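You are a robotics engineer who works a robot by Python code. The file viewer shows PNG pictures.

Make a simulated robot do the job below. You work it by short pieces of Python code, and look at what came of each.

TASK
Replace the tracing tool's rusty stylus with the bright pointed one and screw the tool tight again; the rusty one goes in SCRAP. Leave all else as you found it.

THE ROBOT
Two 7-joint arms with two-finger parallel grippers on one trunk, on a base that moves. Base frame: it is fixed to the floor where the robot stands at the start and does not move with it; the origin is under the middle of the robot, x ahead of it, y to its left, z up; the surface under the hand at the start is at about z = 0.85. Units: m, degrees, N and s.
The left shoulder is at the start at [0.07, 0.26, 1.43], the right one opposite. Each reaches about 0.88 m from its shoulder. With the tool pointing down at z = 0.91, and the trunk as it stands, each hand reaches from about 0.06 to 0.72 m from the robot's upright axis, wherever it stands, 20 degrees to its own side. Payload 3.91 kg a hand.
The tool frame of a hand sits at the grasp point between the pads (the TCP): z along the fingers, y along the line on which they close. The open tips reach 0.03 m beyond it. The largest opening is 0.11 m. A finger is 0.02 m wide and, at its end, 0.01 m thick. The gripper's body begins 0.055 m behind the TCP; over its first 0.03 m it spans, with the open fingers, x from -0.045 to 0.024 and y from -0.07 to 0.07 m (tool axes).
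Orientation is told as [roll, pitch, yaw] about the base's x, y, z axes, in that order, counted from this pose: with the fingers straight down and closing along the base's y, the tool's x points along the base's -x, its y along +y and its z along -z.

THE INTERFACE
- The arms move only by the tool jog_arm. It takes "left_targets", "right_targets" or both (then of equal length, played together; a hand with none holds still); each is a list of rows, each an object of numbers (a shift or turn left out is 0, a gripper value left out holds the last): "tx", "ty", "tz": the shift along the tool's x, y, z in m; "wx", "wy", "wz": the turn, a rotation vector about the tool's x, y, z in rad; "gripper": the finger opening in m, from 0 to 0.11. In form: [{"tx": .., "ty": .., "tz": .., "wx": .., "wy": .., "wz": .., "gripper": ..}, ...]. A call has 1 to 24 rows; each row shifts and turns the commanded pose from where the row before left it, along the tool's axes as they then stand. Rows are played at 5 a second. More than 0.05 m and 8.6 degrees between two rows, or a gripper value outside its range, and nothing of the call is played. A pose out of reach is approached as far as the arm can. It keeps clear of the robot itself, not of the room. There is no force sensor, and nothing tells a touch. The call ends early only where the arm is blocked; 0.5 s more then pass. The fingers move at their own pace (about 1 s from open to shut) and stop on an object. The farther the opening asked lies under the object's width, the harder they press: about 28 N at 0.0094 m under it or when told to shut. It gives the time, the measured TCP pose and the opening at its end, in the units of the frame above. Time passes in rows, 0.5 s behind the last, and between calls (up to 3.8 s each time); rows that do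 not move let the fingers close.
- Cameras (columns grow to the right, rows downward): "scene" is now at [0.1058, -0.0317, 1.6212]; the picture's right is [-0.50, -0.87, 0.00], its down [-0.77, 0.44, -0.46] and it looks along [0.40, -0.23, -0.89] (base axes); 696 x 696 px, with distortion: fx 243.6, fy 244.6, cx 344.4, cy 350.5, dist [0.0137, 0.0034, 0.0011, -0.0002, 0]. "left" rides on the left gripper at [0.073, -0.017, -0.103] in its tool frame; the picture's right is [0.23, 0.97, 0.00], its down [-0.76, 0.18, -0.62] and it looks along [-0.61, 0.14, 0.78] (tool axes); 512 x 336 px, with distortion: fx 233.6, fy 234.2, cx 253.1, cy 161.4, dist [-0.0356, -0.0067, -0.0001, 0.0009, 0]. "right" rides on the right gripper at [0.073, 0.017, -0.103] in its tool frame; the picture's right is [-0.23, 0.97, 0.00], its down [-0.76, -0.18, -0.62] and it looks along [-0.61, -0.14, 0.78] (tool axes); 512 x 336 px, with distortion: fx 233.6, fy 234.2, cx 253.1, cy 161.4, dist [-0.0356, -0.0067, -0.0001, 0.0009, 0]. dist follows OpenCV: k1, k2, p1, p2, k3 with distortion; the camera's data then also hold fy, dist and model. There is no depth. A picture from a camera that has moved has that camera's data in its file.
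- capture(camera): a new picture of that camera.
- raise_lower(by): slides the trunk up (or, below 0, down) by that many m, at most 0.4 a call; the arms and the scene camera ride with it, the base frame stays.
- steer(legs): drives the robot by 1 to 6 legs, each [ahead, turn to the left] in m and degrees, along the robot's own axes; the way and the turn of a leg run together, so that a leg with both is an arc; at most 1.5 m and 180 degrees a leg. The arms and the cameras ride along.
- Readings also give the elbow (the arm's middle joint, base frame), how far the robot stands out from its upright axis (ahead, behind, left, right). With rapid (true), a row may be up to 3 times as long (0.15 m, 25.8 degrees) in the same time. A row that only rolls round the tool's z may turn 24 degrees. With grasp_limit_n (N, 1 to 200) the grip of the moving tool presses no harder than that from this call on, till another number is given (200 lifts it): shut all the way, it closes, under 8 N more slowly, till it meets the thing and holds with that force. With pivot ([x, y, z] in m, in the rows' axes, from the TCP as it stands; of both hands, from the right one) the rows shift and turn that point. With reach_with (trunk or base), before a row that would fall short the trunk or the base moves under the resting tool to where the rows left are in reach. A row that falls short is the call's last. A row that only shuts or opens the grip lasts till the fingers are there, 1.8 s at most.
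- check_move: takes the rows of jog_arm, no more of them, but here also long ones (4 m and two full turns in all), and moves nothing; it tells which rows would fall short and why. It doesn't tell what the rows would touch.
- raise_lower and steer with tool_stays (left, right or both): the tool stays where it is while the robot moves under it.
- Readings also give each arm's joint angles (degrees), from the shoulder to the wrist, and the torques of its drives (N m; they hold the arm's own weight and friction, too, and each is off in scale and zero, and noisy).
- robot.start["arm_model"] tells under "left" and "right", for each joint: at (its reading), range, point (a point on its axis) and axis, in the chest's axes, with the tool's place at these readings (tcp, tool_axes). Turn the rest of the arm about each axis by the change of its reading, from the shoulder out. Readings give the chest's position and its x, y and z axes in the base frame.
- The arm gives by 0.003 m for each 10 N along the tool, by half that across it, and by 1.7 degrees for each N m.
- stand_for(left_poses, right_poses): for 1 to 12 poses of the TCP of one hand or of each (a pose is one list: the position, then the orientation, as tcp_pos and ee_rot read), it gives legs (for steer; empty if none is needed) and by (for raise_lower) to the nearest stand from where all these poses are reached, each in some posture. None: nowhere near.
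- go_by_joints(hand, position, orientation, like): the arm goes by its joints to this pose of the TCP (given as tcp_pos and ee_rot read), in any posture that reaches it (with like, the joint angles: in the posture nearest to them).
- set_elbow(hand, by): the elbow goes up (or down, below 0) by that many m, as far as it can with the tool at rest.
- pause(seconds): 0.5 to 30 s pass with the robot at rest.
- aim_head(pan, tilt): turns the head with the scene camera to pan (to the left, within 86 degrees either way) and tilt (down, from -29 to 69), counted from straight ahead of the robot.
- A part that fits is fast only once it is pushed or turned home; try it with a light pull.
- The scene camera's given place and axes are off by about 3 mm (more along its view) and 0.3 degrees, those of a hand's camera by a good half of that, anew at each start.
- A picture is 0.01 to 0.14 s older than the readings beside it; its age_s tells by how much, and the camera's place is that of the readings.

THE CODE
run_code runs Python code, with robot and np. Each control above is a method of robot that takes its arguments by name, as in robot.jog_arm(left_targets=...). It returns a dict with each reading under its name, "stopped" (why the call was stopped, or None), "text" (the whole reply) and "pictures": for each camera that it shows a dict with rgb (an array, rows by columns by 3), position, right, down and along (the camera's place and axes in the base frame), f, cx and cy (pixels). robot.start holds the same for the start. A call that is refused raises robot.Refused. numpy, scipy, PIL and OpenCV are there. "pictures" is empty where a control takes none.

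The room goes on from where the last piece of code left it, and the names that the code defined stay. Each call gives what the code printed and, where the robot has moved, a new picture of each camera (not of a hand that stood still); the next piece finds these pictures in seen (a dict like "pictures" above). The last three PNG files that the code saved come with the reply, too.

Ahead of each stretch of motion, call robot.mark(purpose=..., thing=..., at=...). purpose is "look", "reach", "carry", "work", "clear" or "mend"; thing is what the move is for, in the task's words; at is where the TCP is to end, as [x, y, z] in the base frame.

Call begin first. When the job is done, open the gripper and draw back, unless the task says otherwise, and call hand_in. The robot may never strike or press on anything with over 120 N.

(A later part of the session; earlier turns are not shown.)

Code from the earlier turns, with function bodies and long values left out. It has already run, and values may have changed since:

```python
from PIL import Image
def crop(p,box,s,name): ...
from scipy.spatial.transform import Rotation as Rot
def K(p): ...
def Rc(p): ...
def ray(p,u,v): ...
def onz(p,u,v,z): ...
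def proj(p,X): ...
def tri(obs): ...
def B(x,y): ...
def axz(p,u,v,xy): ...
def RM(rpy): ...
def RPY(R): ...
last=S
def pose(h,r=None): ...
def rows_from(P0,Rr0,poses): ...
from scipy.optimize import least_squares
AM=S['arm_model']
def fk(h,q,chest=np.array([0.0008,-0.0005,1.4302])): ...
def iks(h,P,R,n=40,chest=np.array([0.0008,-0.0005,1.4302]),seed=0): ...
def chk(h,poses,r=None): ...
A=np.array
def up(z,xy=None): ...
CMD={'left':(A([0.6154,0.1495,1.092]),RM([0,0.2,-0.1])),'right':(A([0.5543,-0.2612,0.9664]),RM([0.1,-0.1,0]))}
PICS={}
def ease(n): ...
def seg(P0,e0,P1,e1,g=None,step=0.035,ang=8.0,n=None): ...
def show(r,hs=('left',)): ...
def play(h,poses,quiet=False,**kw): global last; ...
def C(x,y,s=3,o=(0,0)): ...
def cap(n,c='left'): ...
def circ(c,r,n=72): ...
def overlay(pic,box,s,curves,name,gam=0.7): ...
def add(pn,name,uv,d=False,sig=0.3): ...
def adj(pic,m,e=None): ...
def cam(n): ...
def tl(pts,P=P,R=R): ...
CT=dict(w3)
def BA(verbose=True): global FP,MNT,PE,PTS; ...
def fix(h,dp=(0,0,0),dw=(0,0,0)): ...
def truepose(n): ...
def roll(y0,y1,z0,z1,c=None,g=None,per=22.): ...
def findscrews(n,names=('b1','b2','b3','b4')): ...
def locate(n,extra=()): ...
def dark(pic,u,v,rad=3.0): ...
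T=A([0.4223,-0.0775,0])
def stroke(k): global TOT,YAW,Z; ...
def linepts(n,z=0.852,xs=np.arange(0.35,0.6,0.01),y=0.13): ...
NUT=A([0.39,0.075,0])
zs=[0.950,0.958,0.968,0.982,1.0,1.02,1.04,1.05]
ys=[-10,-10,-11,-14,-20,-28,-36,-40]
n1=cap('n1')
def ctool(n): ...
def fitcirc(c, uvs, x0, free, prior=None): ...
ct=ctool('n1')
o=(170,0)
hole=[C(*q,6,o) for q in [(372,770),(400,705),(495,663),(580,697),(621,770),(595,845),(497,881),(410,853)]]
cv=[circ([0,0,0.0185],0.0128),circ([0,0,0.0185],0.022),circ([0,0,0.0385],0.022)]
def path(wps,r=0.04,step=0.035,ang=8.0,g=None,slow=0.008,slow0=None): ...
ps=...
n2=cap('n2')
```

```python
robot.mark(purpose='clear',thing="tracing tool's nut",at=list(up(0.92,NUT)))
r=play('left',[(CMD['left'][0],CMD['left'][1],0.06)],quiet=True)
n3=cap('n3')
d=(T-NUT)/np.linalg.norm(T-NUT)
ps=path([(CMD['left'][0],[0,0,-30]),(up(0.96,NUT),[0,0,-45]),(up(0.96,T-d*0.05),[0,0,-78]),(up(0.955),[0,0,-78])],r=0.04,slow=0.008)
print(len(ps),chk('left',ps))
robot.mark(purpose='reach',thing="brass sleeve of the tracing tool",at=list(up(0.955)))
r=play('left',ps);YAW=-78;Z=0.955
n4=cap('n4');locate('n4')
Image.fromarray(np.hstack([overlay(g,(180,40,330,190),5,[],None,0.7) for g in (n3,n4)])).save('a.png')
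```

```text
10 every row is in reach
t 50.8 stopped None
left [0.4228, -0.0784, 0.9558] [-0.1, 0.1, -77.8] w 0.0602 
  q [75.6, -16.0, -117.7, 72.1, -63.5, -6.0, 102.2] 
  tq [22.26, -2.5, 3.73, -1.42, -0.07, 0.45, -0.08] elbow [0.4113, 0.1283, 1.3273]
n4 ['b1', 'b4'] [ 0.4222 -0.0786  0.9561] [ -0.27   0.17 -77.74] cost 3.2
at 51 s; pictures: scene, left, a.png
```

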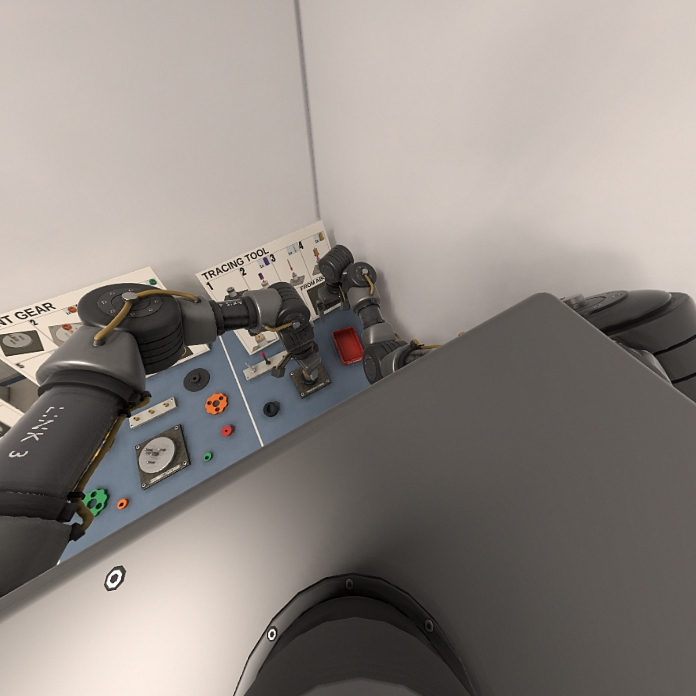

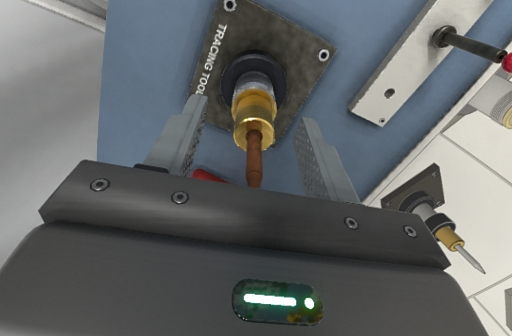

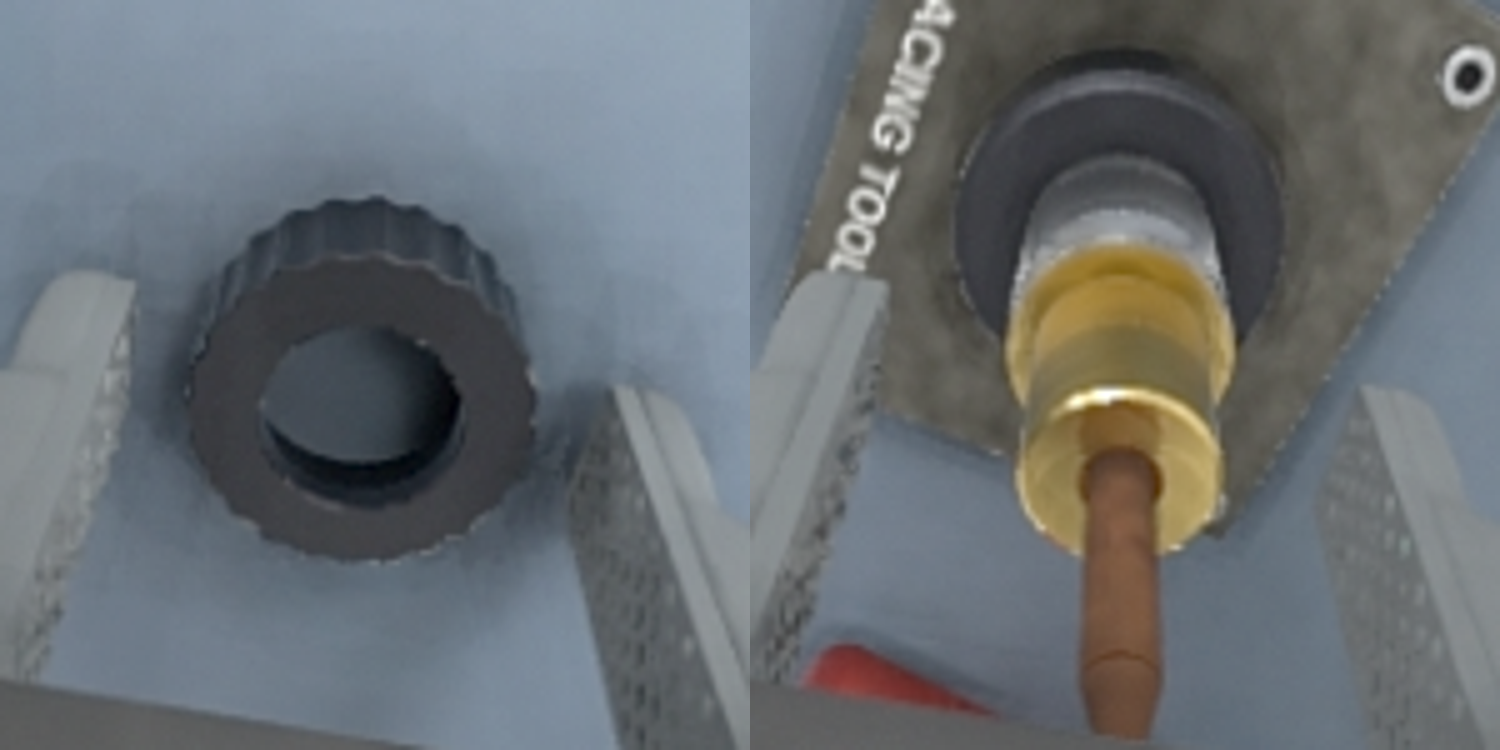

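```python
fix('left',(0,-0.0006,0.0005))
robot.mark(purpose='reach',thing="brass sleeve of the tracing tool",at=list(up(0.955)))
r=play('left',[(up(Z),RM([0,0,YAW]),0.034),(up(Z),RM([0,0,YAW]),0.0)])
v1=cap('v1');locate('v1')
SLV=A([0.455,0.045,0])
robot.mark(purpose='carry',thing="brass sleeve of the tracing tool",at=list(up(0.9,SLV)))
zs=[0.958,0.964,0.974,0.988,1.005,1.025,1.045,1.06,1.066]
ps=[(up(z),RM([0,0,YAW]),None) for z in zs];print(chk('left',ps))
r=play('left',ps);Z=1.066
v2=cap('v2');locate('v2')
Image.fromarray(np.hstack([overlay(g,(190,20,320,190),6,[],None,0.7) for g in (v1,v2)])).save('a.png')
crop(robot.capture(camera='scene')['pictures']['scene'],(270,330,350,410),10,'b.png')
```

```text
t 51.9 stopped None
left [0.4231, -0.0779, 0.9553] [-0.1, 0.2, -77.8] w 0.023 
  q [75.6, -16.0, -117.8, 72.0, -63.5, -6.0, 102.1] 
  tq [21.27, -3.47, 3.6, -2.67, -0.06, 0.4, -0.14] elbow [0.4113, 0.1283, 1.3273]
v1 ['b1', 'b3', 'b4'] [ 0.4225 -0.078   0.9558] [ -0.29   0.18 -77.69] cost 3.2
every row is in reach
t 54.1 stopped None
left [0.4217, -0.0767, 1.0665] [0.0, 0.2, -77.8] w 0.023 
  q [86.4, -12.9, -107.0, 85.5, -73.7, -2.0, 110.7] 
  tq [23.46, 1.48, 4.87, -2.07, -0.23, 0.53, -0.19] elbow [0.4304, 0.1493, 1.4006]
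v2 ['b1', 'b3'] [ 0.423  -0.0768  1.0664] [ -0.24   0.13 -77.74] cost 2.5
at 54 s; pictures: scene, left, a.png, b.png
```

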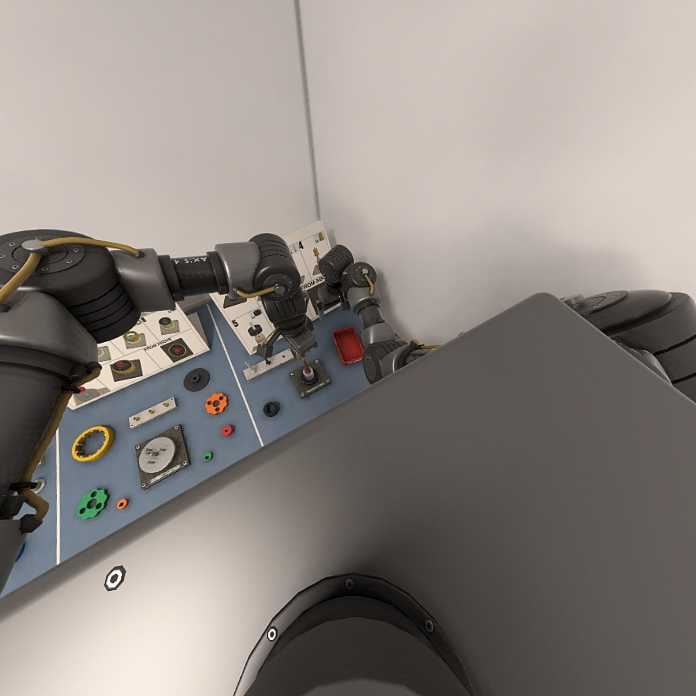

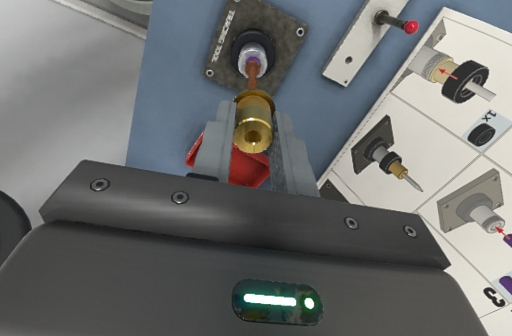

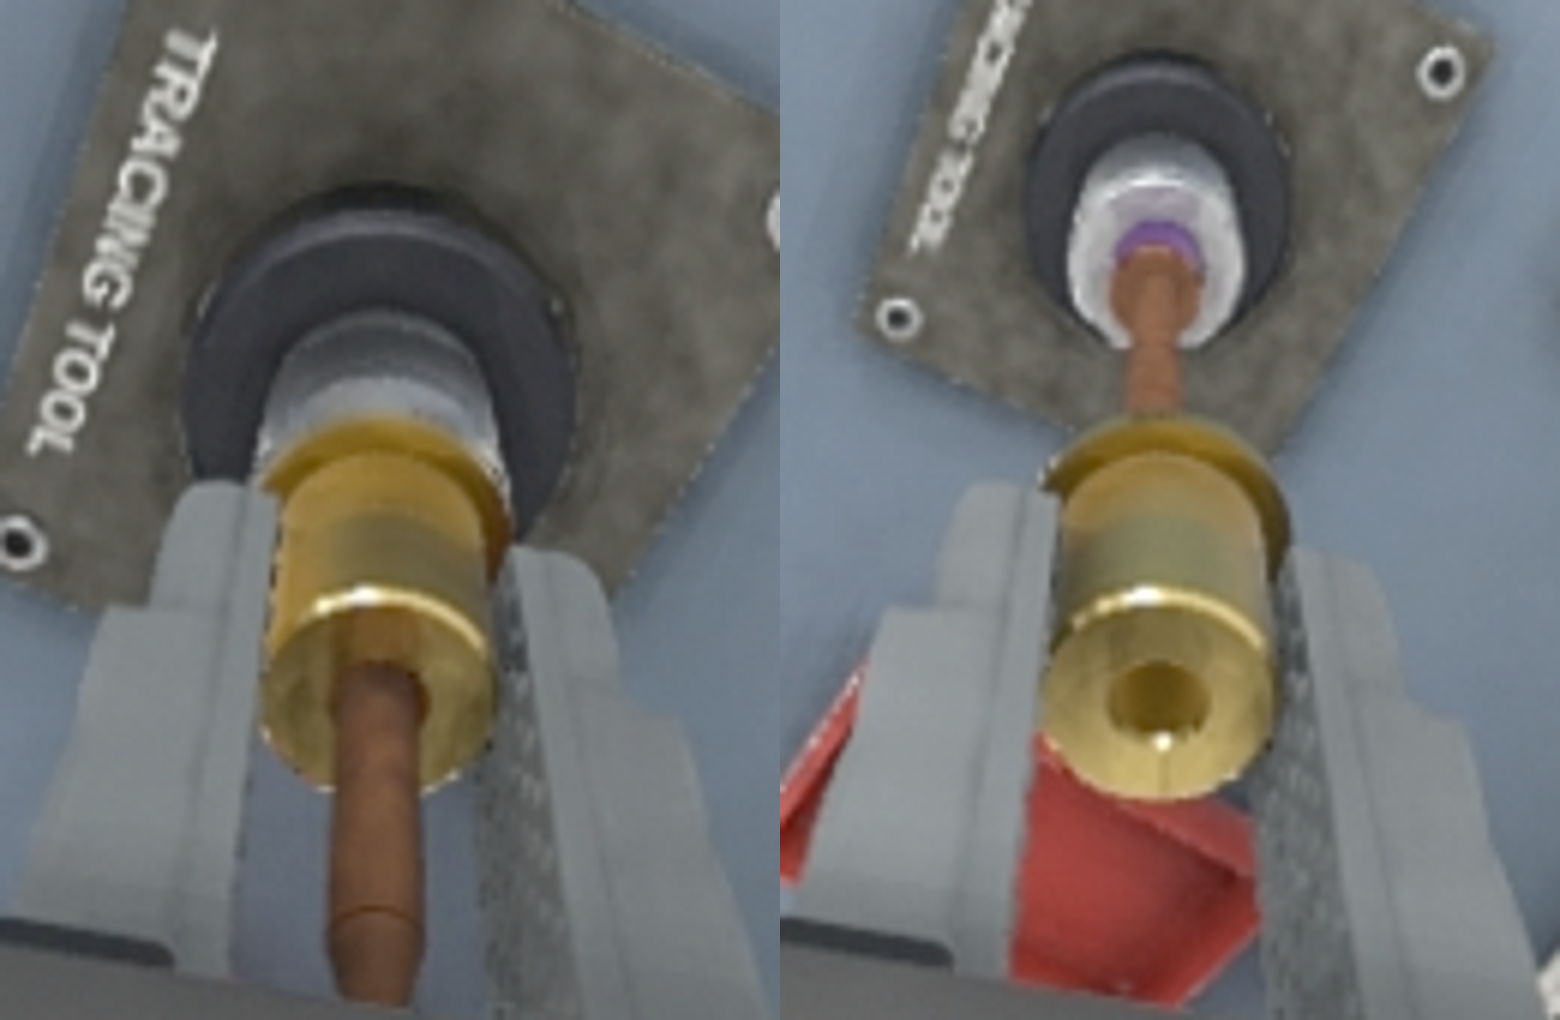

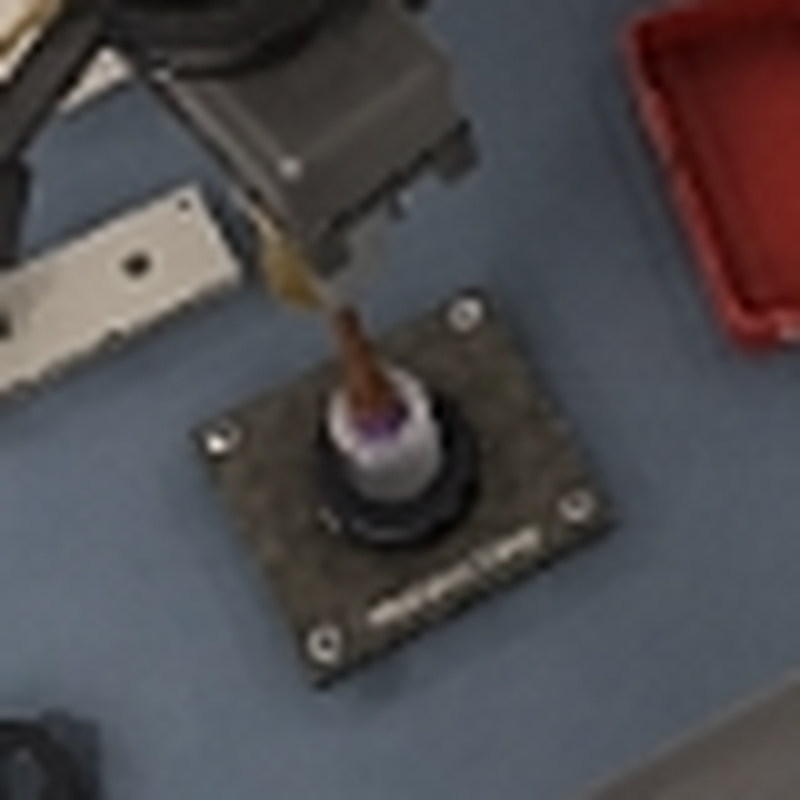

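```python
c=cam('v2');o=(190,20)
body=[C(x-780,y,6,o) for x,y in [(1068,262),(1085,208),(1155,176),(1222,205),(1245,262),(1222,322),(1092,325)]]
print('body top',fitcirc(c,body,[T[0],T[1],0.905,0.015],[0,2,3]))
col=[C(x-780,y,6,o) for x,y in [(1112,290),(1125,260),(1157,247),(1190,262),(1201,292),(1190,322),(1122,322)]]
print('collar',fitcirc(c,col,[T[0],T[1],0.92,0.007],[0,2,3]))
ct=ctool('v2')
top=[C(x-780,y,6,o) for x,y in [(1043,700),(1075,625),(1157,590),(1240,625),(1273,700),(1240,770),(1160,799),(1075,768)]]
print('sleeve top',fitcirc(ct,top,[0,0,0.01,0.012],[1,2,3]))
hole=[C(x-780,y,6,o) for x,y in [(1107,703),(1120,675),(1158,662),(1195,675),(1210,703),(1190,735),(1125,733)]]
print('sleeve hole',fitcirc(ct,hole,[0,0,0.01,0.005],[1,2,3]))
cv=[circ(up(0.907),0.015),circ(up(0.917),0.007),circ(up(0.923),0.0072)]
i1=overlay(c,(225,35,285,115),12,cv,None)
cv=[circ([0,0,0.011],0.012),circ([0,0,0.045],0.015),circ([0,0,0.049],0.015)]
i2=overlay(ct,(225,80,285,160),12,cv,None)
Image.fromarray(np.hstack([i1,i2])).save('a.png')
crop(PICS['v2'],(400,10,512,260),5,'b.png')
```

```text
body top (array([ 0.4225, -0.0775,  0.9081,  0.0159]), array([ 0.04,  0.28, -0.37,  0.  ,  0.3 , -0.15, -0.11]))
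collar (array([ 0.4227, -0.0775,  0.923 ,  0.0078]), array([-0.04, -0.01, -0.02,  0.05, -0.  , -0.05,  0.06]))
sleeve top (array([0.    , 0.0003, 0.0119, 0.0118]), array([-0.36, -0.07,  0.55, -0.15, -0.37,  0.1 ,  0.3 ,  0.  ]))
sleeve hole (array([0.    , 0.0003, 0.0115, 0.0049]), array([ 0.14,  0.07, -0.14, -0.05,  0.17, -0.05, -0.13]))
at 54 s; pictures: a.png, b.png
```

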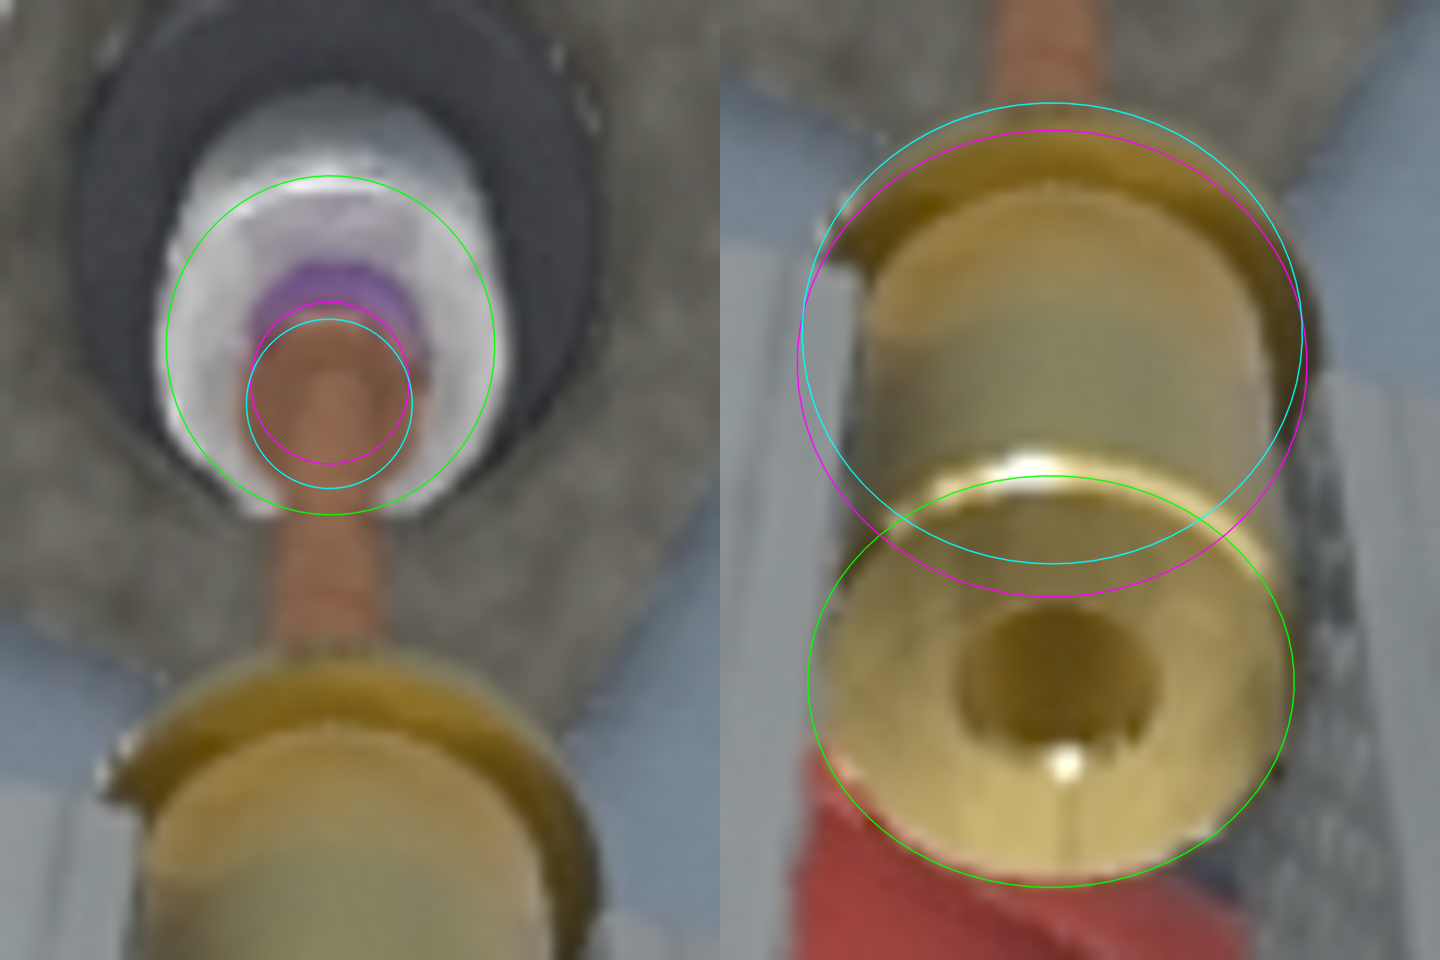

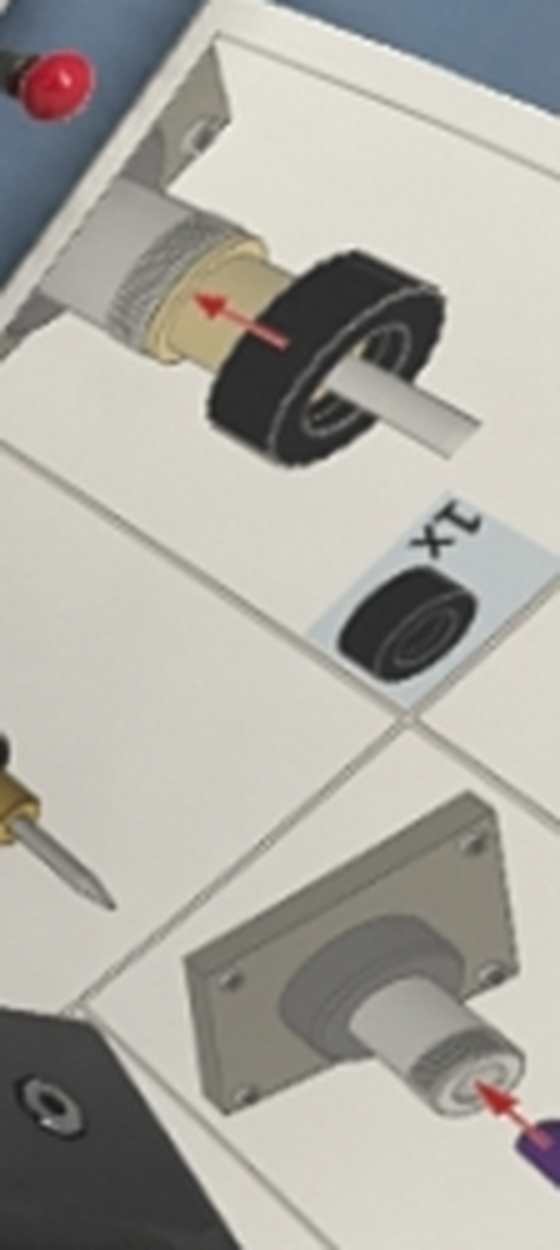

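```python
ps=path([(CMD['left'][0],[0,0,-78]),(up(1.062,A([0.447,0.015])),[0,0,-68]),(up(0.97,SLV),[0,0,-60]),(up(0.895,SLV),[0,0,-60])],r=0.05,slow=0.003)
print(len(ps),chk('left',ps))
r=play('left',ps);YAW=-60
v3=cap('v3')
robot.mark(purpose='clear',thing="brass sleeve of the tracing tool",at=list(up(0.95,SLV)))
r=play('left',[(CMD['left'][0],CMD['left'][1],0.04)])
v4=cap('v4')
Image.fromarray(np.hstack([overlay(g,(190,60,320,190),6,[],None,0.7) for g in (v3,v4)])).save('a.png')
```

```text
12 every row is in reach
t 56.9 stopped None
left [0.4536, 0.0461, 0.8956] [-0.1, -0.1, -60.0] w 0.023 
  q [70.4, 0.9, -119.3, 75.9, -56.7, -12.2, 106.5] 
  tq [23.07, -0.67, 2.87, -0.65, -0.06, 0.37, -0.16] elbow [0.4235, 0.238, 1.2926]
t 57.7 stopped None
left [0.4544, 0.0452, 0.895] [-0.1, -0.1, -60.0] w 0.0403 
  q [70.4, 0.8, -119.3, 75.8, -56.8, -12.2, 106.5] 
  tq [22.87, -0.92, 3.15, -1.29, -0.17, 0.5, -0.08] elbow [0.4189, 0.237, 1.291]
at 58 s; pictures: scene, left, a.png
```

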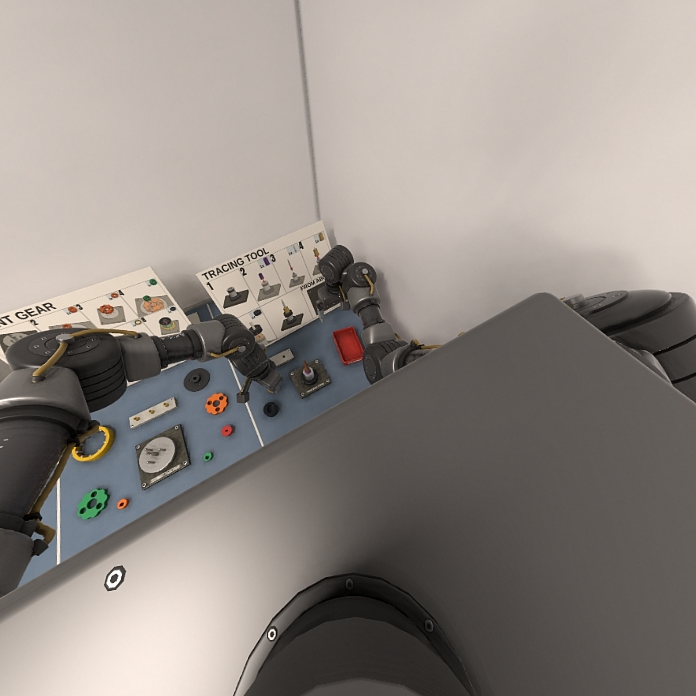

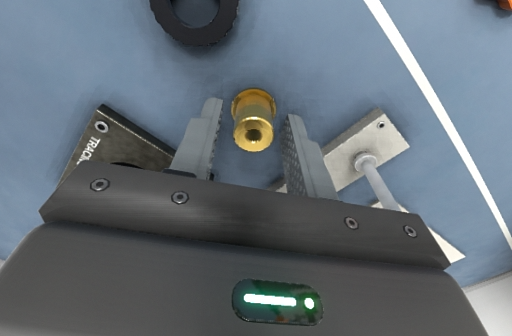

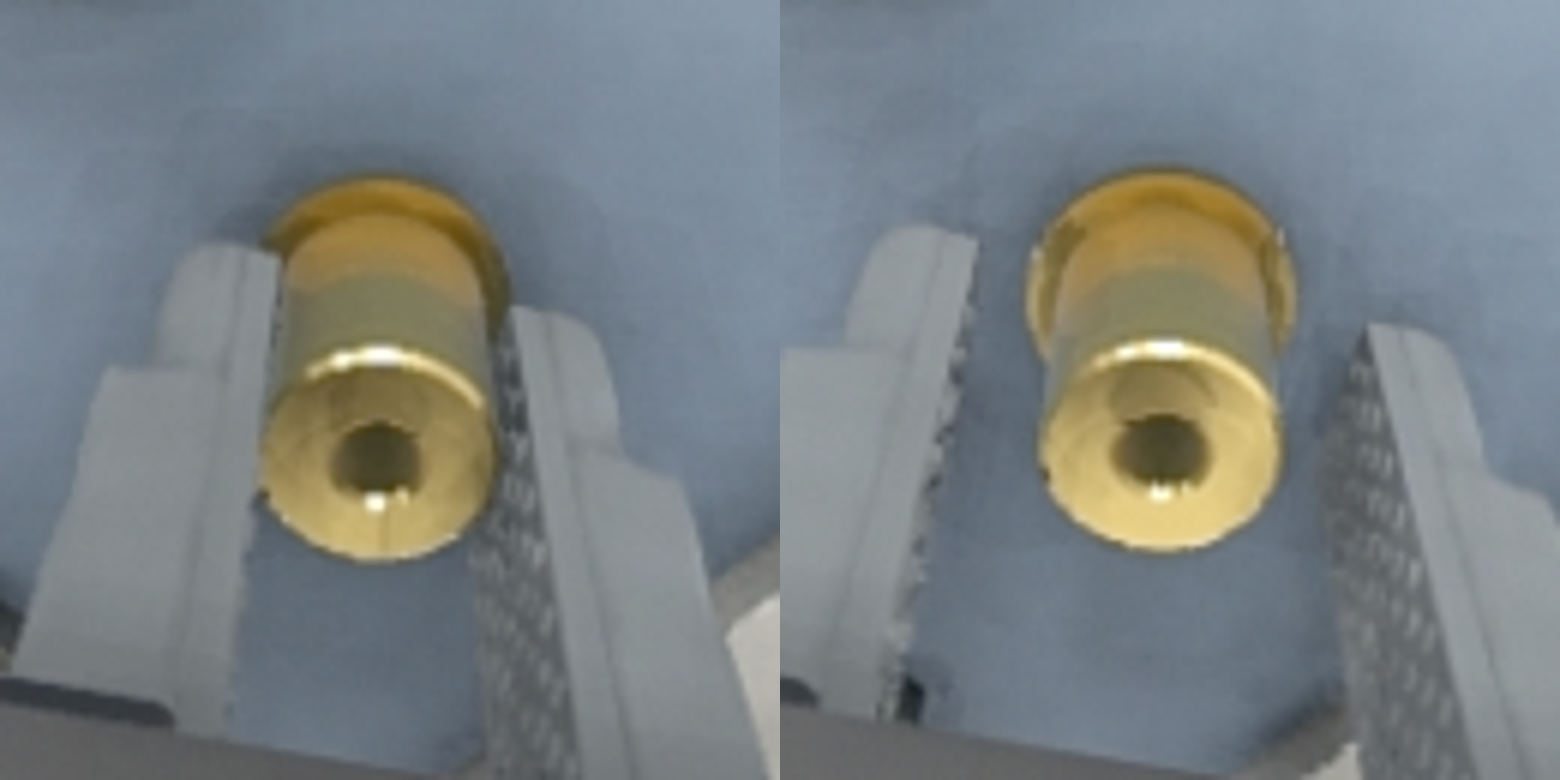

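```python
def gp(pt,e,d=0.015): 
    R=RM(e);return (A(pt,float)-R[:,2]*d,R)
G=up(0.965)
P,R=pose('right');print(P,RPY(R))
r=robot.check_move(right_targets=[dict(tz=-0.01)]);print({k:v for k,v in r.items() if k!='pictures'})
for pit in (-45,-60):
    for yw in (20,45,70):
        e=[0,pit,yw];hd=A([np.cos(np.radians(yw)),np.sin(np.radians(yw)),0])
        ps=[gp(G-hd*0.06,e),gp(G,e),gp(G+[0,0,0.035],e),gp([0.45,-0.2,0.97],[0,-20,10]),gp([0.46,-0.243,0.885],[0,0,-10])]
        print(pit,yw,chk('right',ps))
```

```text
[ 0.5534 -0.2599  0.9663] [ 0.1 -0.1  0. ]
{'stopped': None, 'text': 'every row is in reach', 'every row is in reach': ''}
-45 20 right hand would fall short: row 1 (row 1: the arm would meet the robot's body; short by 0.198 m and 39.0 degrees; another posture of the arm reaches the last pose; with reach_with the robot looks for a place from which the rows are in reach)
-45 45 right hand would fall short: row 1, 2, 3, 4, 5 (row 1: the arm would meet the robot's body; short by 0.213 m and 60.0 degrees; another posture of the arm reaches the last pose; with reach_with the robot looks for a place from which the rows are in reach)
-45 70 right hand would fall short: row 1, 2, 3, 4, 5 (row 1: the arm would meet the robot's body; short by 0.191 m and 80.0 degrees; another posture of the arm reaches the last pose; with reach_with the robot looks for a place from which the rows are in reach)
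-60 20 right hand would fall short: row 1 (row 1: the arm would meet the robot's body; short by 0.201 m and 50.0 degrees; another posture of the arm reaches the last pose; with reach_with the robot looks for a place from which the rows are in reach)
-60 45 right hand would fall short: row 1, 2, 3, 4 (row 1: the arm would meet the robot's body; short by 0.19 m and 62.0 degrees; another posture of the arm reaches the last pose; with reach_with the robot looks for a place from which the rows are in reach)
-60 70 right hand would fall short: row 1, 2, 3, 4, 5 (row 1: the arm would meet the robot's body; short by 0.187 m and 86.0 degrees; another posture of the arm reaches the last pose; with reach_with the robot looks for a place from which the rows are in reach)
at 58 s; pictures: scene
```

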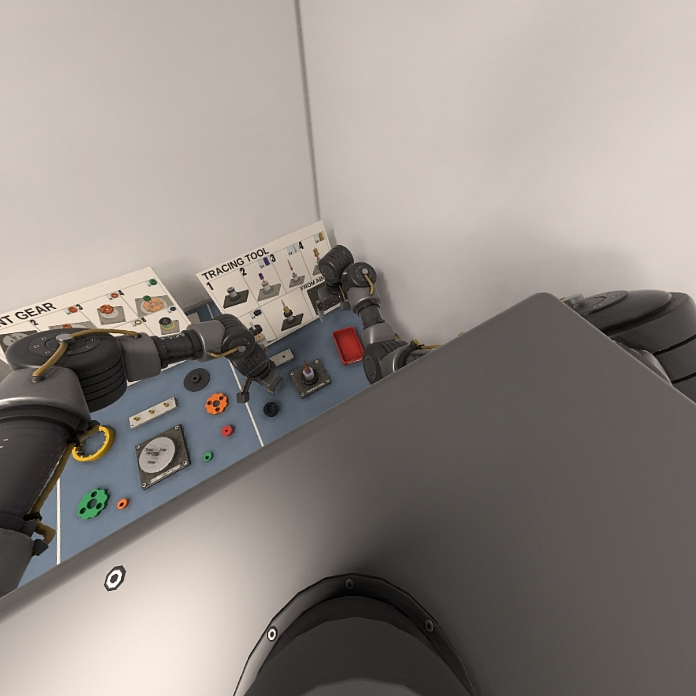

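```python
P0=A([0.5538,-0.2605,0.9664])
for pit,yw in [(-20,0),(-20,40),(-20,80),(-30,20),(-30,50),(-30,80),(-45,20),(-45,45),(-45,70),(-45,90),(-60,70),(-60,90)]:
    e=[0,pit,yw];hd=A([np.cos(np.radians(yw)),np.sin(np.radians(yw)),0])
    ps=path([(P0,[0,0,0]),(gp(G-hd*0.05,e)[0],e),(gp(G,e)[0],e)],r=0.02,slow=0.03,slow0=0.03)
    ps+=[gp(G+[0,0,0.035],e)]
    print(pit,yw,len(ps),chk('right',ps)[:260])
```

```text
-20 0 10 right hand would fall short: row 3 (row 3: the arm would meet the robot's body; short by 0.033 m and 2.0 degrees; another posture of the arm reaches the last pose; with reach_with the robot looks for a place from which the rows are in reach)
-20 40 9 right hand would fall short: row 1, 2, 3, 4, 5, 6 (row 1: the arm would meet the robot's body; short by 0.023 m and 5.0 degrees; another posture of the arm reaches the last pose; with reach_with the robot looks for a place from which the rows are in reach)
-20 80 13 right hand would fall short: row 1, 2, 3, 4, 5, 6, 7, 8, 9, 10 (row 1: the arm would meet the robot's body; short by 0.012 m and 5.0 degrees; another posture of the arm reaches the last pose; with reach_with the robot looks for a place from which the rows are 
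-30 20 10 every row is in reach
-30 50 10 right hand would fall short: row 1, 2, 3, 4, 5, 6, 7 (row 1: the arm would meet the robot's body; short by 0.018 m and 5.0 degrees; another posture of the arm reaches the last pose; with reach_with the robot looks for a place from which the rows are in reach)
-30 80 14 right hand would fall short: row 1, 2, 3, 4, 5, 6, 7, 8, 9, 10 (row 1: the arm would meet the robot's body; short by 0.01 m and 5.0 degrees; another posture of the arm reaches the last pose; with reach_with the robot looks for a place from which the rows are i
-45 20 10 right hand would fall short: row 7 (row 7: the arm can't take that pose from this posture; short by 0.007 m and 1.0 degrees; another posture of the arm reaches the last pose; with reach_with the robot looks for a place from which the rows are in reach)
-45 45 11 right hand would fall short: row 3, 6, 8, 9, 10 (row 3: the arm would meet the robot's body; short by 0.027 m and 8.0 degrees; another posture of the arm reaches the last pose; with reach_with the robot looks for a place from which the rows are in reach)
-45 70 13 right hand would fall short: row 1, 2, 3, 4, 5, 6, 7, 8, 10 (row 1: the arm would meet the robot's body; short by 0.006 m and 3.0 degrees; another posture of the arm reaches the last pose; with reach_with the robot looks for a place from which the rows are in 
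-45 90 15 right hand would fall short: row 1, 2, 3, 4, 5, 6, 7, 8, 9, 10 (row 1: the arm would meet the robot's body; short by 0.006 m and 3.0 degrees; another posture of the arm reaches the last pose; with reach_with the robot looks for a place from which the rows are 
-60 70 14 right hand would fall short: row 3, 7, 8, 9, 10, 11, 12, 13 (row 3: the arm would meet the robot's body; short by 0.009 m and 4.0 degrees; another posture of the arm reaches the last pose; with reach_with the robot looks for a place from which the rows are in 
-60 90 16 right hand would fall short: row 3, 8, 9, 10, 11, 12, 13, 14, 15 (row 3: the arm would meet the robot's body; short by 0.004 m and 2.0 degrees; another posture of the arm reaches the last pose; with reach_with the robot looks for a place from which the rows ar
at 58 s; pictures: scene
```

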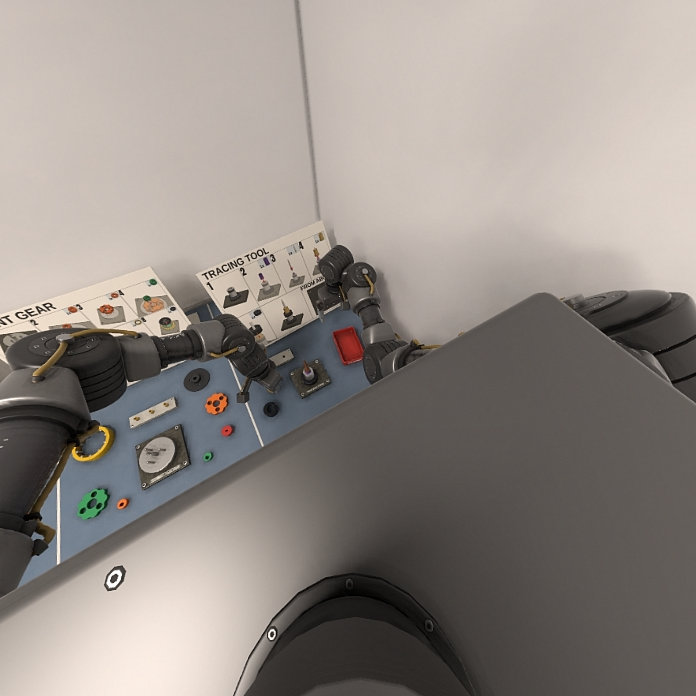

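```python
def follow(h,q,poses):
    rg=A(AM[h]['range']);q=A(q,float);out=[]
    for P,R,*_ in poses:
        for it in range(6):
            a,b,pts=fk(h,q);err=np.r_[P-a,Rot.from_matrix(R@b.T).as_rotvec()]
            J=np.zeros((6,7))
            for j in range(7):
                q2=q.copy();q2[j]+=0.01;a2,b2,_=fk(h,q2);J[:,j]=np.r_[a2-a,Rot.from_matrix(b2@b.T).as_rotvec()]/0.01
            q=q+np.linalg.pinv(J)@err
        out.append((q.copy(),fk(h,q)[2]))
    return out
for pit,yw in [(-30,0),(-30,20),(-35,10),(-35,30),(-40,0),(-40,20),(-40,40),(-50,10),(-50,40),(-50,60)]:
    e=[0,pit,yw];hd=A([np.cos(np.radians(yw)),np.sin(np.radians(yw)),0])
    pre=gp(G-hd*0.045,e)[0]
    ps=path([(P0,[0,0,0]),(P0*.65+pre*.35,[0,-24,0]),(pre,e),(gp(G,e)[0],e)],r=0.02,slow=0.02,slow0=0.02)
    ps+=[gp(G+[0,0,0.035],e)]
    f=follow('right',last['right_joint angles'],ps)
    print(pit,yw,len(ps),chk('right',ps)[:130],'\n    min elbow y',min(x[1][3][1] for x in f).round(3),f[-2][0].round(0),f[-2][1][3],f[-1][0].round(0))
```

```text
-30 0 11 every row is in reach 
    min elbow y -0.343 [ 13.  14. -46. 115. -41. -95.  88.] [ 0.1766 -0.3279  1.0721] [   9.    8.  -37.  120.  -40. -101.   77.]
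-30 20 11 every row is in reach 
    min elbow y -0.313 [  4.   9. -29. 117. -47. -84.  58.] [ 0.1221 -0.3039  1.0567] [ -2.  -7. -12. 122. -54. -92.  43.]
-35 10 11 every row is in reach 
    min elbow y -0.402 [ 24.  23. -63. 117. -39. -85.  96.] [ 0.2284 -0.3842  1.1079] [ 11.  15. -42. 122. -43. -92.  79.]
-35 30 11 right hand would fall short: row 11 (row 11: the arm would meet the robot's body; short by 0.01 m and 0.0 degrees; another posture 
    min elbow y -0.321 [ -1.  10. -25. 118. -37. -74.  38.] [ 0.0921 -0.3129  1.0549] [ -5. -18.   6. 122. -69. -84.  28.]
-40 0 11 every row is in reach 
    min elbow y -0.406 [ 35.  22. -81. 115. -36. -93. 117.] [ 0.2799 -0.377   1.1358] [ 27.  21. -68. 121. -34. -98. 104.]
-40 20 11 every row is in reach 
    min elbow y -0.444 [  43.   31. -100.  119.   10.  -75.   73.] [ 0.2975 -0.4282  1.1763] [ 30.  31. -78. 124.  -4. -80.  68.]
-40 40 12 every row is in reach 
    min elbow y -0.259 [ -8. -18.  13. 116. -66. -71.  10.] [ 0.0526 -0.1477  1.0683] [   6.  -24.   25.  119. -123.  -75.   57.]
-50 10 11 every row is in reach 
    min elbow y -0.453 [  71.    8. -145.  117.   10.  -90.  128.] [ 0.4201 -0.297   1.2868] [  72.   12. -140.  122.   10.  -92.  122.]
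-50 40 12 every row is in reach 
    min elbow y -0.399 [ -5.  20. -30. 117. -23. -49.  24.] [ 0.0681 -0.3745  1.0682] [ -2.  21. -30. 123. -30. -54.  34.]
-50 60 14 every row is in reach 
    min elbow y -0.258 [   6.  -19.   35.  105. -111.  -57.   19.] [ 0.1349 -0.1518  1.0723] [   8.  -17.   30.  112. -119.  -53.   36.]
at 58 s; pictures: scene
```

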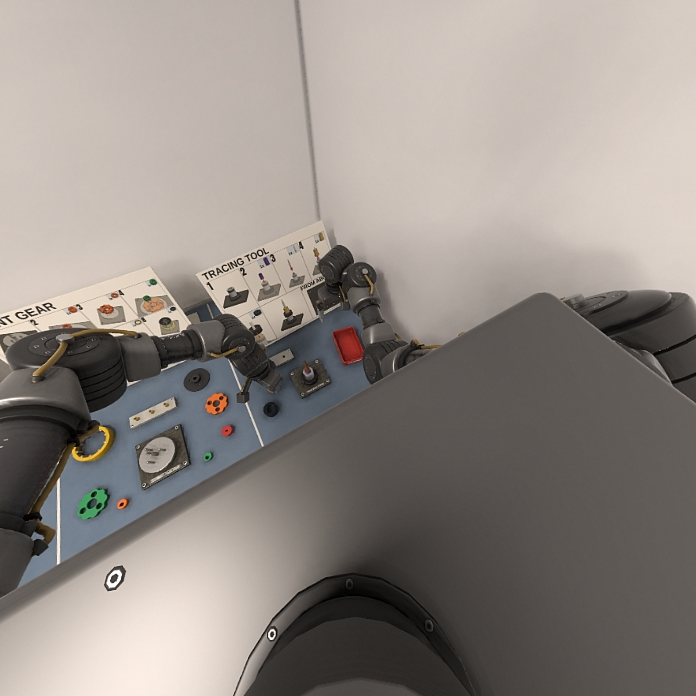

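```python
def skew(a): return A([[0,-a[2],a[1]],[a[2],0,-a[0]],[-a[1],a[0],0]])
MD={h:dict(ax=[A(a,float)/np.linalg.norm(a) for a in AM[h]['axis']],pt=A(AM[h]['point']),at=A(AM[h]['at'])) for h in AM}
CH=A([0.0008,-0.0005,1.4302])
def fkJ(h,q):
    m=MD[h];Rr=np.eye(3);t=np.zeros(3);pts=[];axs=[]
    for i in range(7):
        a=m['ax'][i];c=m['pt'][i];pts.append(Rr@c+t+CH);axs.append(Rr@a)
        th=np.radians(q[i]-m['at'][i]);Kk=skew(a);Ri=np.eye(3)+np.sin(th)*Kk+(1-np.cos(th))*Kk@Kk
        t=t+Rr@(c-Ri@c);Rr=Rr@Ri
    P=Rr@A(AM[h]['tcp'])+t+CH;pts=A(pts);axs=A(axs)
    return P,Rr@A(AM[h]['tool_axes']).T,pts,np.r_[np.cross(axs,P-pts).T,axs.T]
def solve(h,q,P,R,fixj=None):
    q=A(q,float)
    for it in range(30):
        a,b,pts,J=fkJ(h,q);E=R@b.T;err=np.r_[P-a,0.5*A([E[2,1]-E[1,2],E[0,2]-E[2,0],E[1,0]-E[0,1]])]
        if np.abs(err).max()<1e-5: return q,pts
        if fixj is not None: J[:,fixj]=0
        dq=np.degrees(np.linalg.pinv(J,1e-6)@err);q=q+dq*min(1,8/np.abs(dq).max())
    return None,None
def follow(h,q,poses,sub=8):
    out=[];P0,R0_,_,_=fkJ(h,q)
    for P,R,*_ in poses:
        w=Rot.from_matrix(R@R0_.T).as_rotvec()
        for s in np.linspace(0,1,sub+1)[1:]:
            q,pts=solve(h,q,P0+(P-P0)*s,Rot.from_rotvec(w*s).as_matrix()@R0_)
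            if q is None: return out
        out.append((q.copy(),pts));P0,R0_=P,R
    return out
def manifold(h,q,P,R):
    res=[]
    for sg in (-1,1):
        qq=q.copy()
        while True:
            qq=qq.copy();qq[4]+=sg*4
            if abs(qq[4])>84: break
            qq,pts=solve(h,qq,P,R,4)
            if qq is None: break
            res.append((qq[4],pts[3][1],qq[5]))
    return sorted(res)
for pit,yw in [(-25,25),(-30,25),(-30,35),(-35,25),(-35,35),(-40,30),(-40,40),(-45,45)]:
    e=[0,pit,yw];hd=A([np.cos(np.radians(yw)),np.sin(np.radians(yw)),0])
    pre=gp(G-hd*0.045,e)[0]
    ps=path([(P0,[0,0,0]),(P0*.65+pre*.35,[0,-16,6]),(pre,e),(gp(G,e)[0],e)],r=0.02,slow=0.02,slow0=0.02)
    ps+=[gp(G+[0,0,0.03],e)]
    f=follow('right',last['right_joint angles'],ps)
    print(pit,yw,len(ps),chk('right',ps)[:130],'\n    elbow y',A([x[1][3][1] for x in f]).round(2),f[-2][0].round(0),f[-1][0].round(0))
    print('    ',[(int(a),round(float(b),2),int(c)) for a,b,c in manifold('right',f[-2][0],*ps[-2][:2])[::5]])
```

```text
-25 25 10 right hand would fall short: row 10 (row 10: the arm would meet the robot's body; short by 0.01 m and 0.0 degrees; another posture 
    elbow y [-0.22 -0.21 -0.2  -0.19 -0.18 -0.18 -0.18 -0.2  -0.2  -0.15] [ -2.  -8.  -9. 115. -54. -91.  35.] [ -3. -17.  -2. 120. -53. -97.  24.]
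     [(-81, -0.15, -93), (-61, -0.19, -91), (-37, -0.22, -90), (-17, -0.25, -89), (2, -0.27, -89), (22, -0.29, -89), (42, -0.3, -90), (62, -0.31, -91), (82, -0.31, -93)]
-30 25 10 every row is in reach 
    elbow y [-0.22 -0.21 -0.2  -0.19 -0.19 -0.2  -0.23 -0.27 -0.27 -0.19] [ -0.   3. -19. 117. -51. -83.  47.] [ -4. -11.  -6. 121. -54. -90.  31.]
     [(-83, -0.26, -83), (-63, -0.27, -83), (-39, -0.28, -83), (-19, -0.28, -83), (0, -0.29, -83), (20, -0.29, -83), (40, -0.28, -83), (60, -0.27, -83), (80, -0.26, -83)]
-30 35 10 right hand would fall short: row 4 (row 4: the arm would meet the robot's body; short by 0.031 m and 7.0 degrees; another posture  
    elbow y [-0.22 -0.21 -0.2  -0.19 -0.17 -0.14 -0.11 -0.13 -0.16 -0.09] [ -6. -16.   2. 116. -54. -85.  13.] [ -5. -27.  12. 121. -55. -91.   0.]
     [(-82, -0.15, -85), (-62, -0.16, -84), (-38, -0.17, -84), (-18, -0.18, -84), (1, -0.18, -84), (21, -0.19, -84), (41, -0.19, -84), (61, -0.19, -84), (81, -0.19, -85)]
-35 25 10 every row is in reach 
    elbow y [-0.22 -0.21 -0.2  -0.2  -0.21 -0.24 -0.36 -0.4  -0.38 -0.27] [ 10.  21. -45. 118. -30. -75.  58.] [ -1.   4. -19. 122. -50. -82.  46.]
     [(-45, -0.42, -71), (-21, -0.36, -75), (-1, -0.33, -76), (18, -0.29, -75), (38, -0.21, -74)]
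-35 35 10 right hand would fall short: row 4, 8, 9 (row 4: the arm would meet the robot's body; short by 0.02 m and 5.0 degrees; another pos 
    elbow y [-0.22 -0.21 -0.2  -0.19 -0.17 -0.15 -0.1  -0.15 -0.18 -0.09] [ -9. -12.  -1. 118. -44. -77.   7.] [ -8. -28.  14. 122. -55. -85.  -4.]
     [(-56, -0.24, -74), (-32, -0.16, -77), (-12, -0.13, -78), (7, -0.1, -78), (27, -0.08, -77), (47, -0.04, -76)]
-40 30 10 every row is in reach 
    elbow y [-0.22 -0.21 -0.2  -0.2  -0.21 -0.26 -0.35 -0.35 -0.34 -0.3 ] [ -3.  14. -33. 119. -14. -68.  22.] [ -4.   8. -23. 123. -33. -74.  30.]
     [(-9, -0.44, -66), (10, -0.16, -66)]
-40 40 11 right hand would fall short: row 4, 7, 8, 9, 10 (row 4: the arm would meet the robot's body; short by 0.008 m and 2.0 degrees; ano 
    elbow y [-0.22 -0.21 -0.2  -0.19 -0.17 -0.14 -0.07  0.03  0.03 -0.01  0.03] [ -3. -44.  39. 117. -55. -78. -35.] [  7. -54.  55. 122. -60. -85. -43.]
     [(-66, -0.06, -75), (-42, 0.01, -78), (-22, 0.02, -79), (-2, 0.03, -79), (17, 0.04, -79), (37, 0.04, -79), (57, 0.05, -77)]
-45 45 12 right hand would fall short: row 4, 7, 8, 9, 10 (row 4: the arm would meet the robot's body; short by 0.011 m and 4.0 degrees; ano 
    elbow y [-0.22 -0.21 -0.2  -0.19 -0.17 -0.14 -0.06  0.02  0.03  0.03  0.04  0.05] [ 43. -57. 110. 116. -60. -87. -79.] [ 51. -59. 116. 121. -56. -90. -84.]
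     [(-80, 0.02, -88), (-56, 0.04, -86), (-36, 0.05, -86), (-16, 0.06, -85), (3, 0.06, -85), (23, 0.05, -86), (43, 0.04, -86), (63, 0.03, -87), (83, 0.01, -88)]
at 58 s; pictures: scene
```

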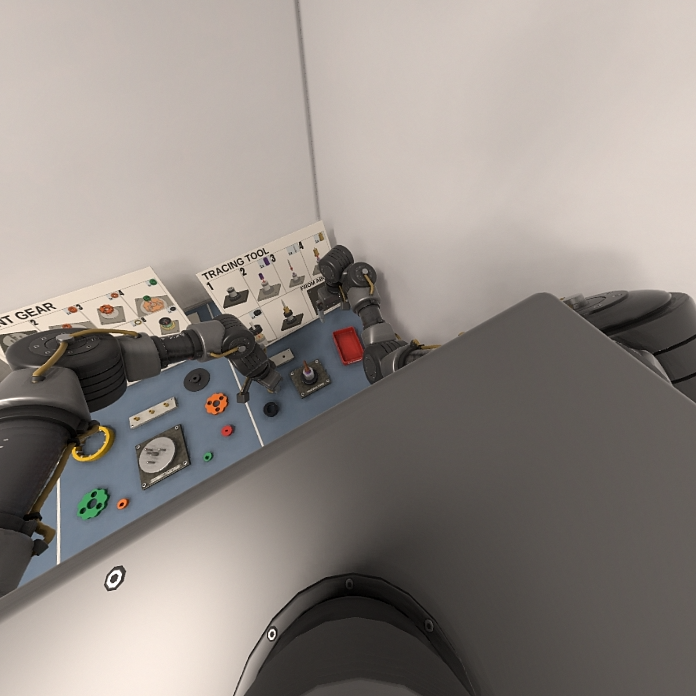

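```python
G=up(0.95)
def rightplan(pit,yw):
    e=[0,pit,yw];hd=A([np.cos(np.radians(yw)),np.sin(np.radians(yw)),0]);R=RM(e)
    g=gp(G,e,0.018)[0]
    pre=g-hd*0.04+[0,0,0.01]
    a=path([(P0,[0,0,0]),(P0*.6+pre*.4+[-0.02,-0.01,0],[0,-15,3]),(pre+[-0.005,-0.03,0],[0,pit,yw-5]),(pre,e)],r=0.03,slow=0.015,slow0=0.015)
    b=path([(pre,e),(g,e)],slow=0.008)
    c=[(g+[0,0,dz],R,None) for dz in (0.004,0.012,0.022,0.03)]
    e2=[0,8,-10];g2=gp([0.445,-0.24,0.89],e2,0.018)[0]
    d=path([(g+[0,0,0.03],e),(A([0.435,-0.2,0.975]),[0,-12,0]),(g2+[0,0,0.035],[0,2,-10]),(g2,e2)],r=0.03,slow=0.01)
    return a,b,c,d
for pit,yw in [(-20,10),(-20,18),(-24,15),(-24,20),(-26,22)]:
    a,b,c,d=rightplan(pit,yw);ps=a+b+c+d
    f=follow('right',last['right_joint angles'],ps)
    print(pit,yw,len(a),len(b),len(c),len(d),chk('right',a+b+c)[:150],'|',chk('right',(a+b+c+d)[1::2])[:150])
    print('   elbow',A([x[1][3][1] for x in f]).round(2))
    print('   worst',A([min([m[1] for m in manifold('right',x[0],*q[:2]) if abs(m[0]-x[0][4])<45] or [0]) for x,q in zip(f,ps)]).round(2))
    print('   j6',A([x[0][5] for x in f]).round(0))
```

```text
-20 10 10 4 4 9 every row is in reach | every row is in reach
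   elbow [-0.23 -0.21 -0.2  -0.2  -0.19 -0.2  -0.2  -0.22 -0.22 -0.21 -0.22 -0.22
 -0.22 -0.22 -0.22 -0.21 -0.19 -0.19 -0.18 -0.18 -0.18 -0.18 -0.18 -0.19
 -0.2  -0.21 -0.21]
   worst [-0.26 -0.26 -0.26 -0.26 -0.27 -0.28 -0.3  -0.32 -0.31 -0.31 -0.3  -0.29
 -0.29 -0.29 -0.28 -0.28 -0.28 -0.28 -0.28 -0.27 -0.27 -0.27 -0.27 -0.26
 -0.26 -0.26 -0.26]
   j6 [-108. -108. -106. -103. -101. -100. -100. -100. -100. -100. -100.  -98.
  -98.  -97.  -98. -100. -102. -103. -103. -104. -105. -106. -108. -111.
 -112. -112. -111.]
-20 18 9 4 4 9 right hand would fall short: row 17 (row 17: the arm would meet the robot's body; short by 0.007 m and 0.0 degrees; another posture of the arm reaches | every row is in reach
   elbow [-0.23 -0.21 -0.2  -0.19 -0.19 -0.19 -0.19 -0.19 -0.19 -0.19 -0.2  -0.2
 -0.21 -0.2  -0.19 -0.18 -0.17 -0.17 -0.17 -0.17 -0.17 -0.18 -0.19 -0.2
 -0.21 -0.21]
   worst [-0.26 -0.26 -0.26 -0.26 -0.27 -0.28 -0.29 -0.29 -0.29 -0.28 -0.27 -0.27
 -0.27 -0.27 -0.26 -0.26 -0.26 -0.26 -0.26 -0.26 -0.27 -0.27 -0.26 -0.26
 -0.26 -0.26]
   j6 [-108. -107. -105. -102. -101. -100.  -98.  -98.  -98.  -98.  -97.  -96.
  -96.  -97.  -98. -100. -102. -102. -103. -104. -106. -108. -111. -112.
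 -112. -111.]
-24 15 9 4 4 9 every row is in reach | every row is in reach
   elbow [-0.23 -0.21 -0.2  -0.19 -0.2  -0.21 -0.23 -0.24 -0.24 -0.24 -0.25 -0.25
 -0.25 -0.24 -0.23 -0.21 -0.2  -0.2  -0.19 -0.18 -0.18 -0.18 -0.19 -0.2
 -0.2  -0.21]
   worst [-0.26 -0.26 -0.26 -0.26 -0.28 -0.3  -0.33 -0.33 -0.33 -0.32 -0.31 -0.3
 -0.3  -0.3  -0.29 -0.29 -0.29 -0.28 -0.28 -0.27 -0.27 -0.27 -0.26 -0.26
 -0.26 -0.26]
   j6 [-108. -107. -105. -102.  -99.  -97.  -95.  -94.  -94.  -94.  -93.  -92.
  -91.  -92.  -94.  -96.  -98.  -99. -100. -102. -105. -108. -111. -112.
 -112. -112.]
-24 20 9 4 4 9 every row is in reach | every row is in reach
   elbow [-0.23 -0.21 -0.2  -0.19 -0.19 -0.19 -0.21 -0.22 -0.22 -0.22 -0.23 -0.23
 -0.24 -0.23 -0.21 -0.2  -0.18 -0.18 -0.18 -0.17 -0.18 -0.18 -0.19 -0.2
 -0.2  -0.21]
   worst [-0.26 -0.26 -0.26 -0.26 -0.27 -0.28 -0.31 -0.31 -0.3  -0.3  -0.29 -0.29
 -0.28 -0.28 -0.28 -0.27 -0.27 -0.27 -0.27 -0.27 -0.27 -0.27 -0.26 -0.26
 -0.26 -0.26]
   j6 [-108. -107. -105. -102.  -99.  -96.  -94.  -93.  -93.  -92.  -91.  -91.
  -90.  -91.  -93.  -95.  -97.  -98. -100. -102. -105. -108. -111. -112.
 -112. -112.]
-26 22 9 4 4 9 every row is in reach | every row is in reach
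   elbow [-0.23 -0.21 -0.2  -0.19 -0.19 -0.2  -0.22 -0.23 -0.23 -0.24 -0.25 -0.25
 -0.25 -0.24 -0.23 -0.2  -0.19 -0.18 -0.18 -0.17 -0.18 -0.18 -0.19 -0.2
 -0.2  -0.21]
   worst [-0.26 -0.26 -0.26 -0.26 -0.27 -0.28 -0.31 -0.31 -0.31 -0.3  -0.29 -0.29
 -0.29 -0.28 -0.28 -0.27 -0.27 -0.27 -0.27 -0.27 -0.27 -0.27 -0.26 -0.26
 -0.26 -0.26]
   j6 [-108. -107. -105. -101.  -98.  -95.  -91.  -90.  -90.  -89.  -88.  -87.
  -87.  -88.  -90.  -92.  -94.  -95.  -98. -101. -104. -108. -111. -112.
 -112. -112.]
at 58 s; pictures: scene
```

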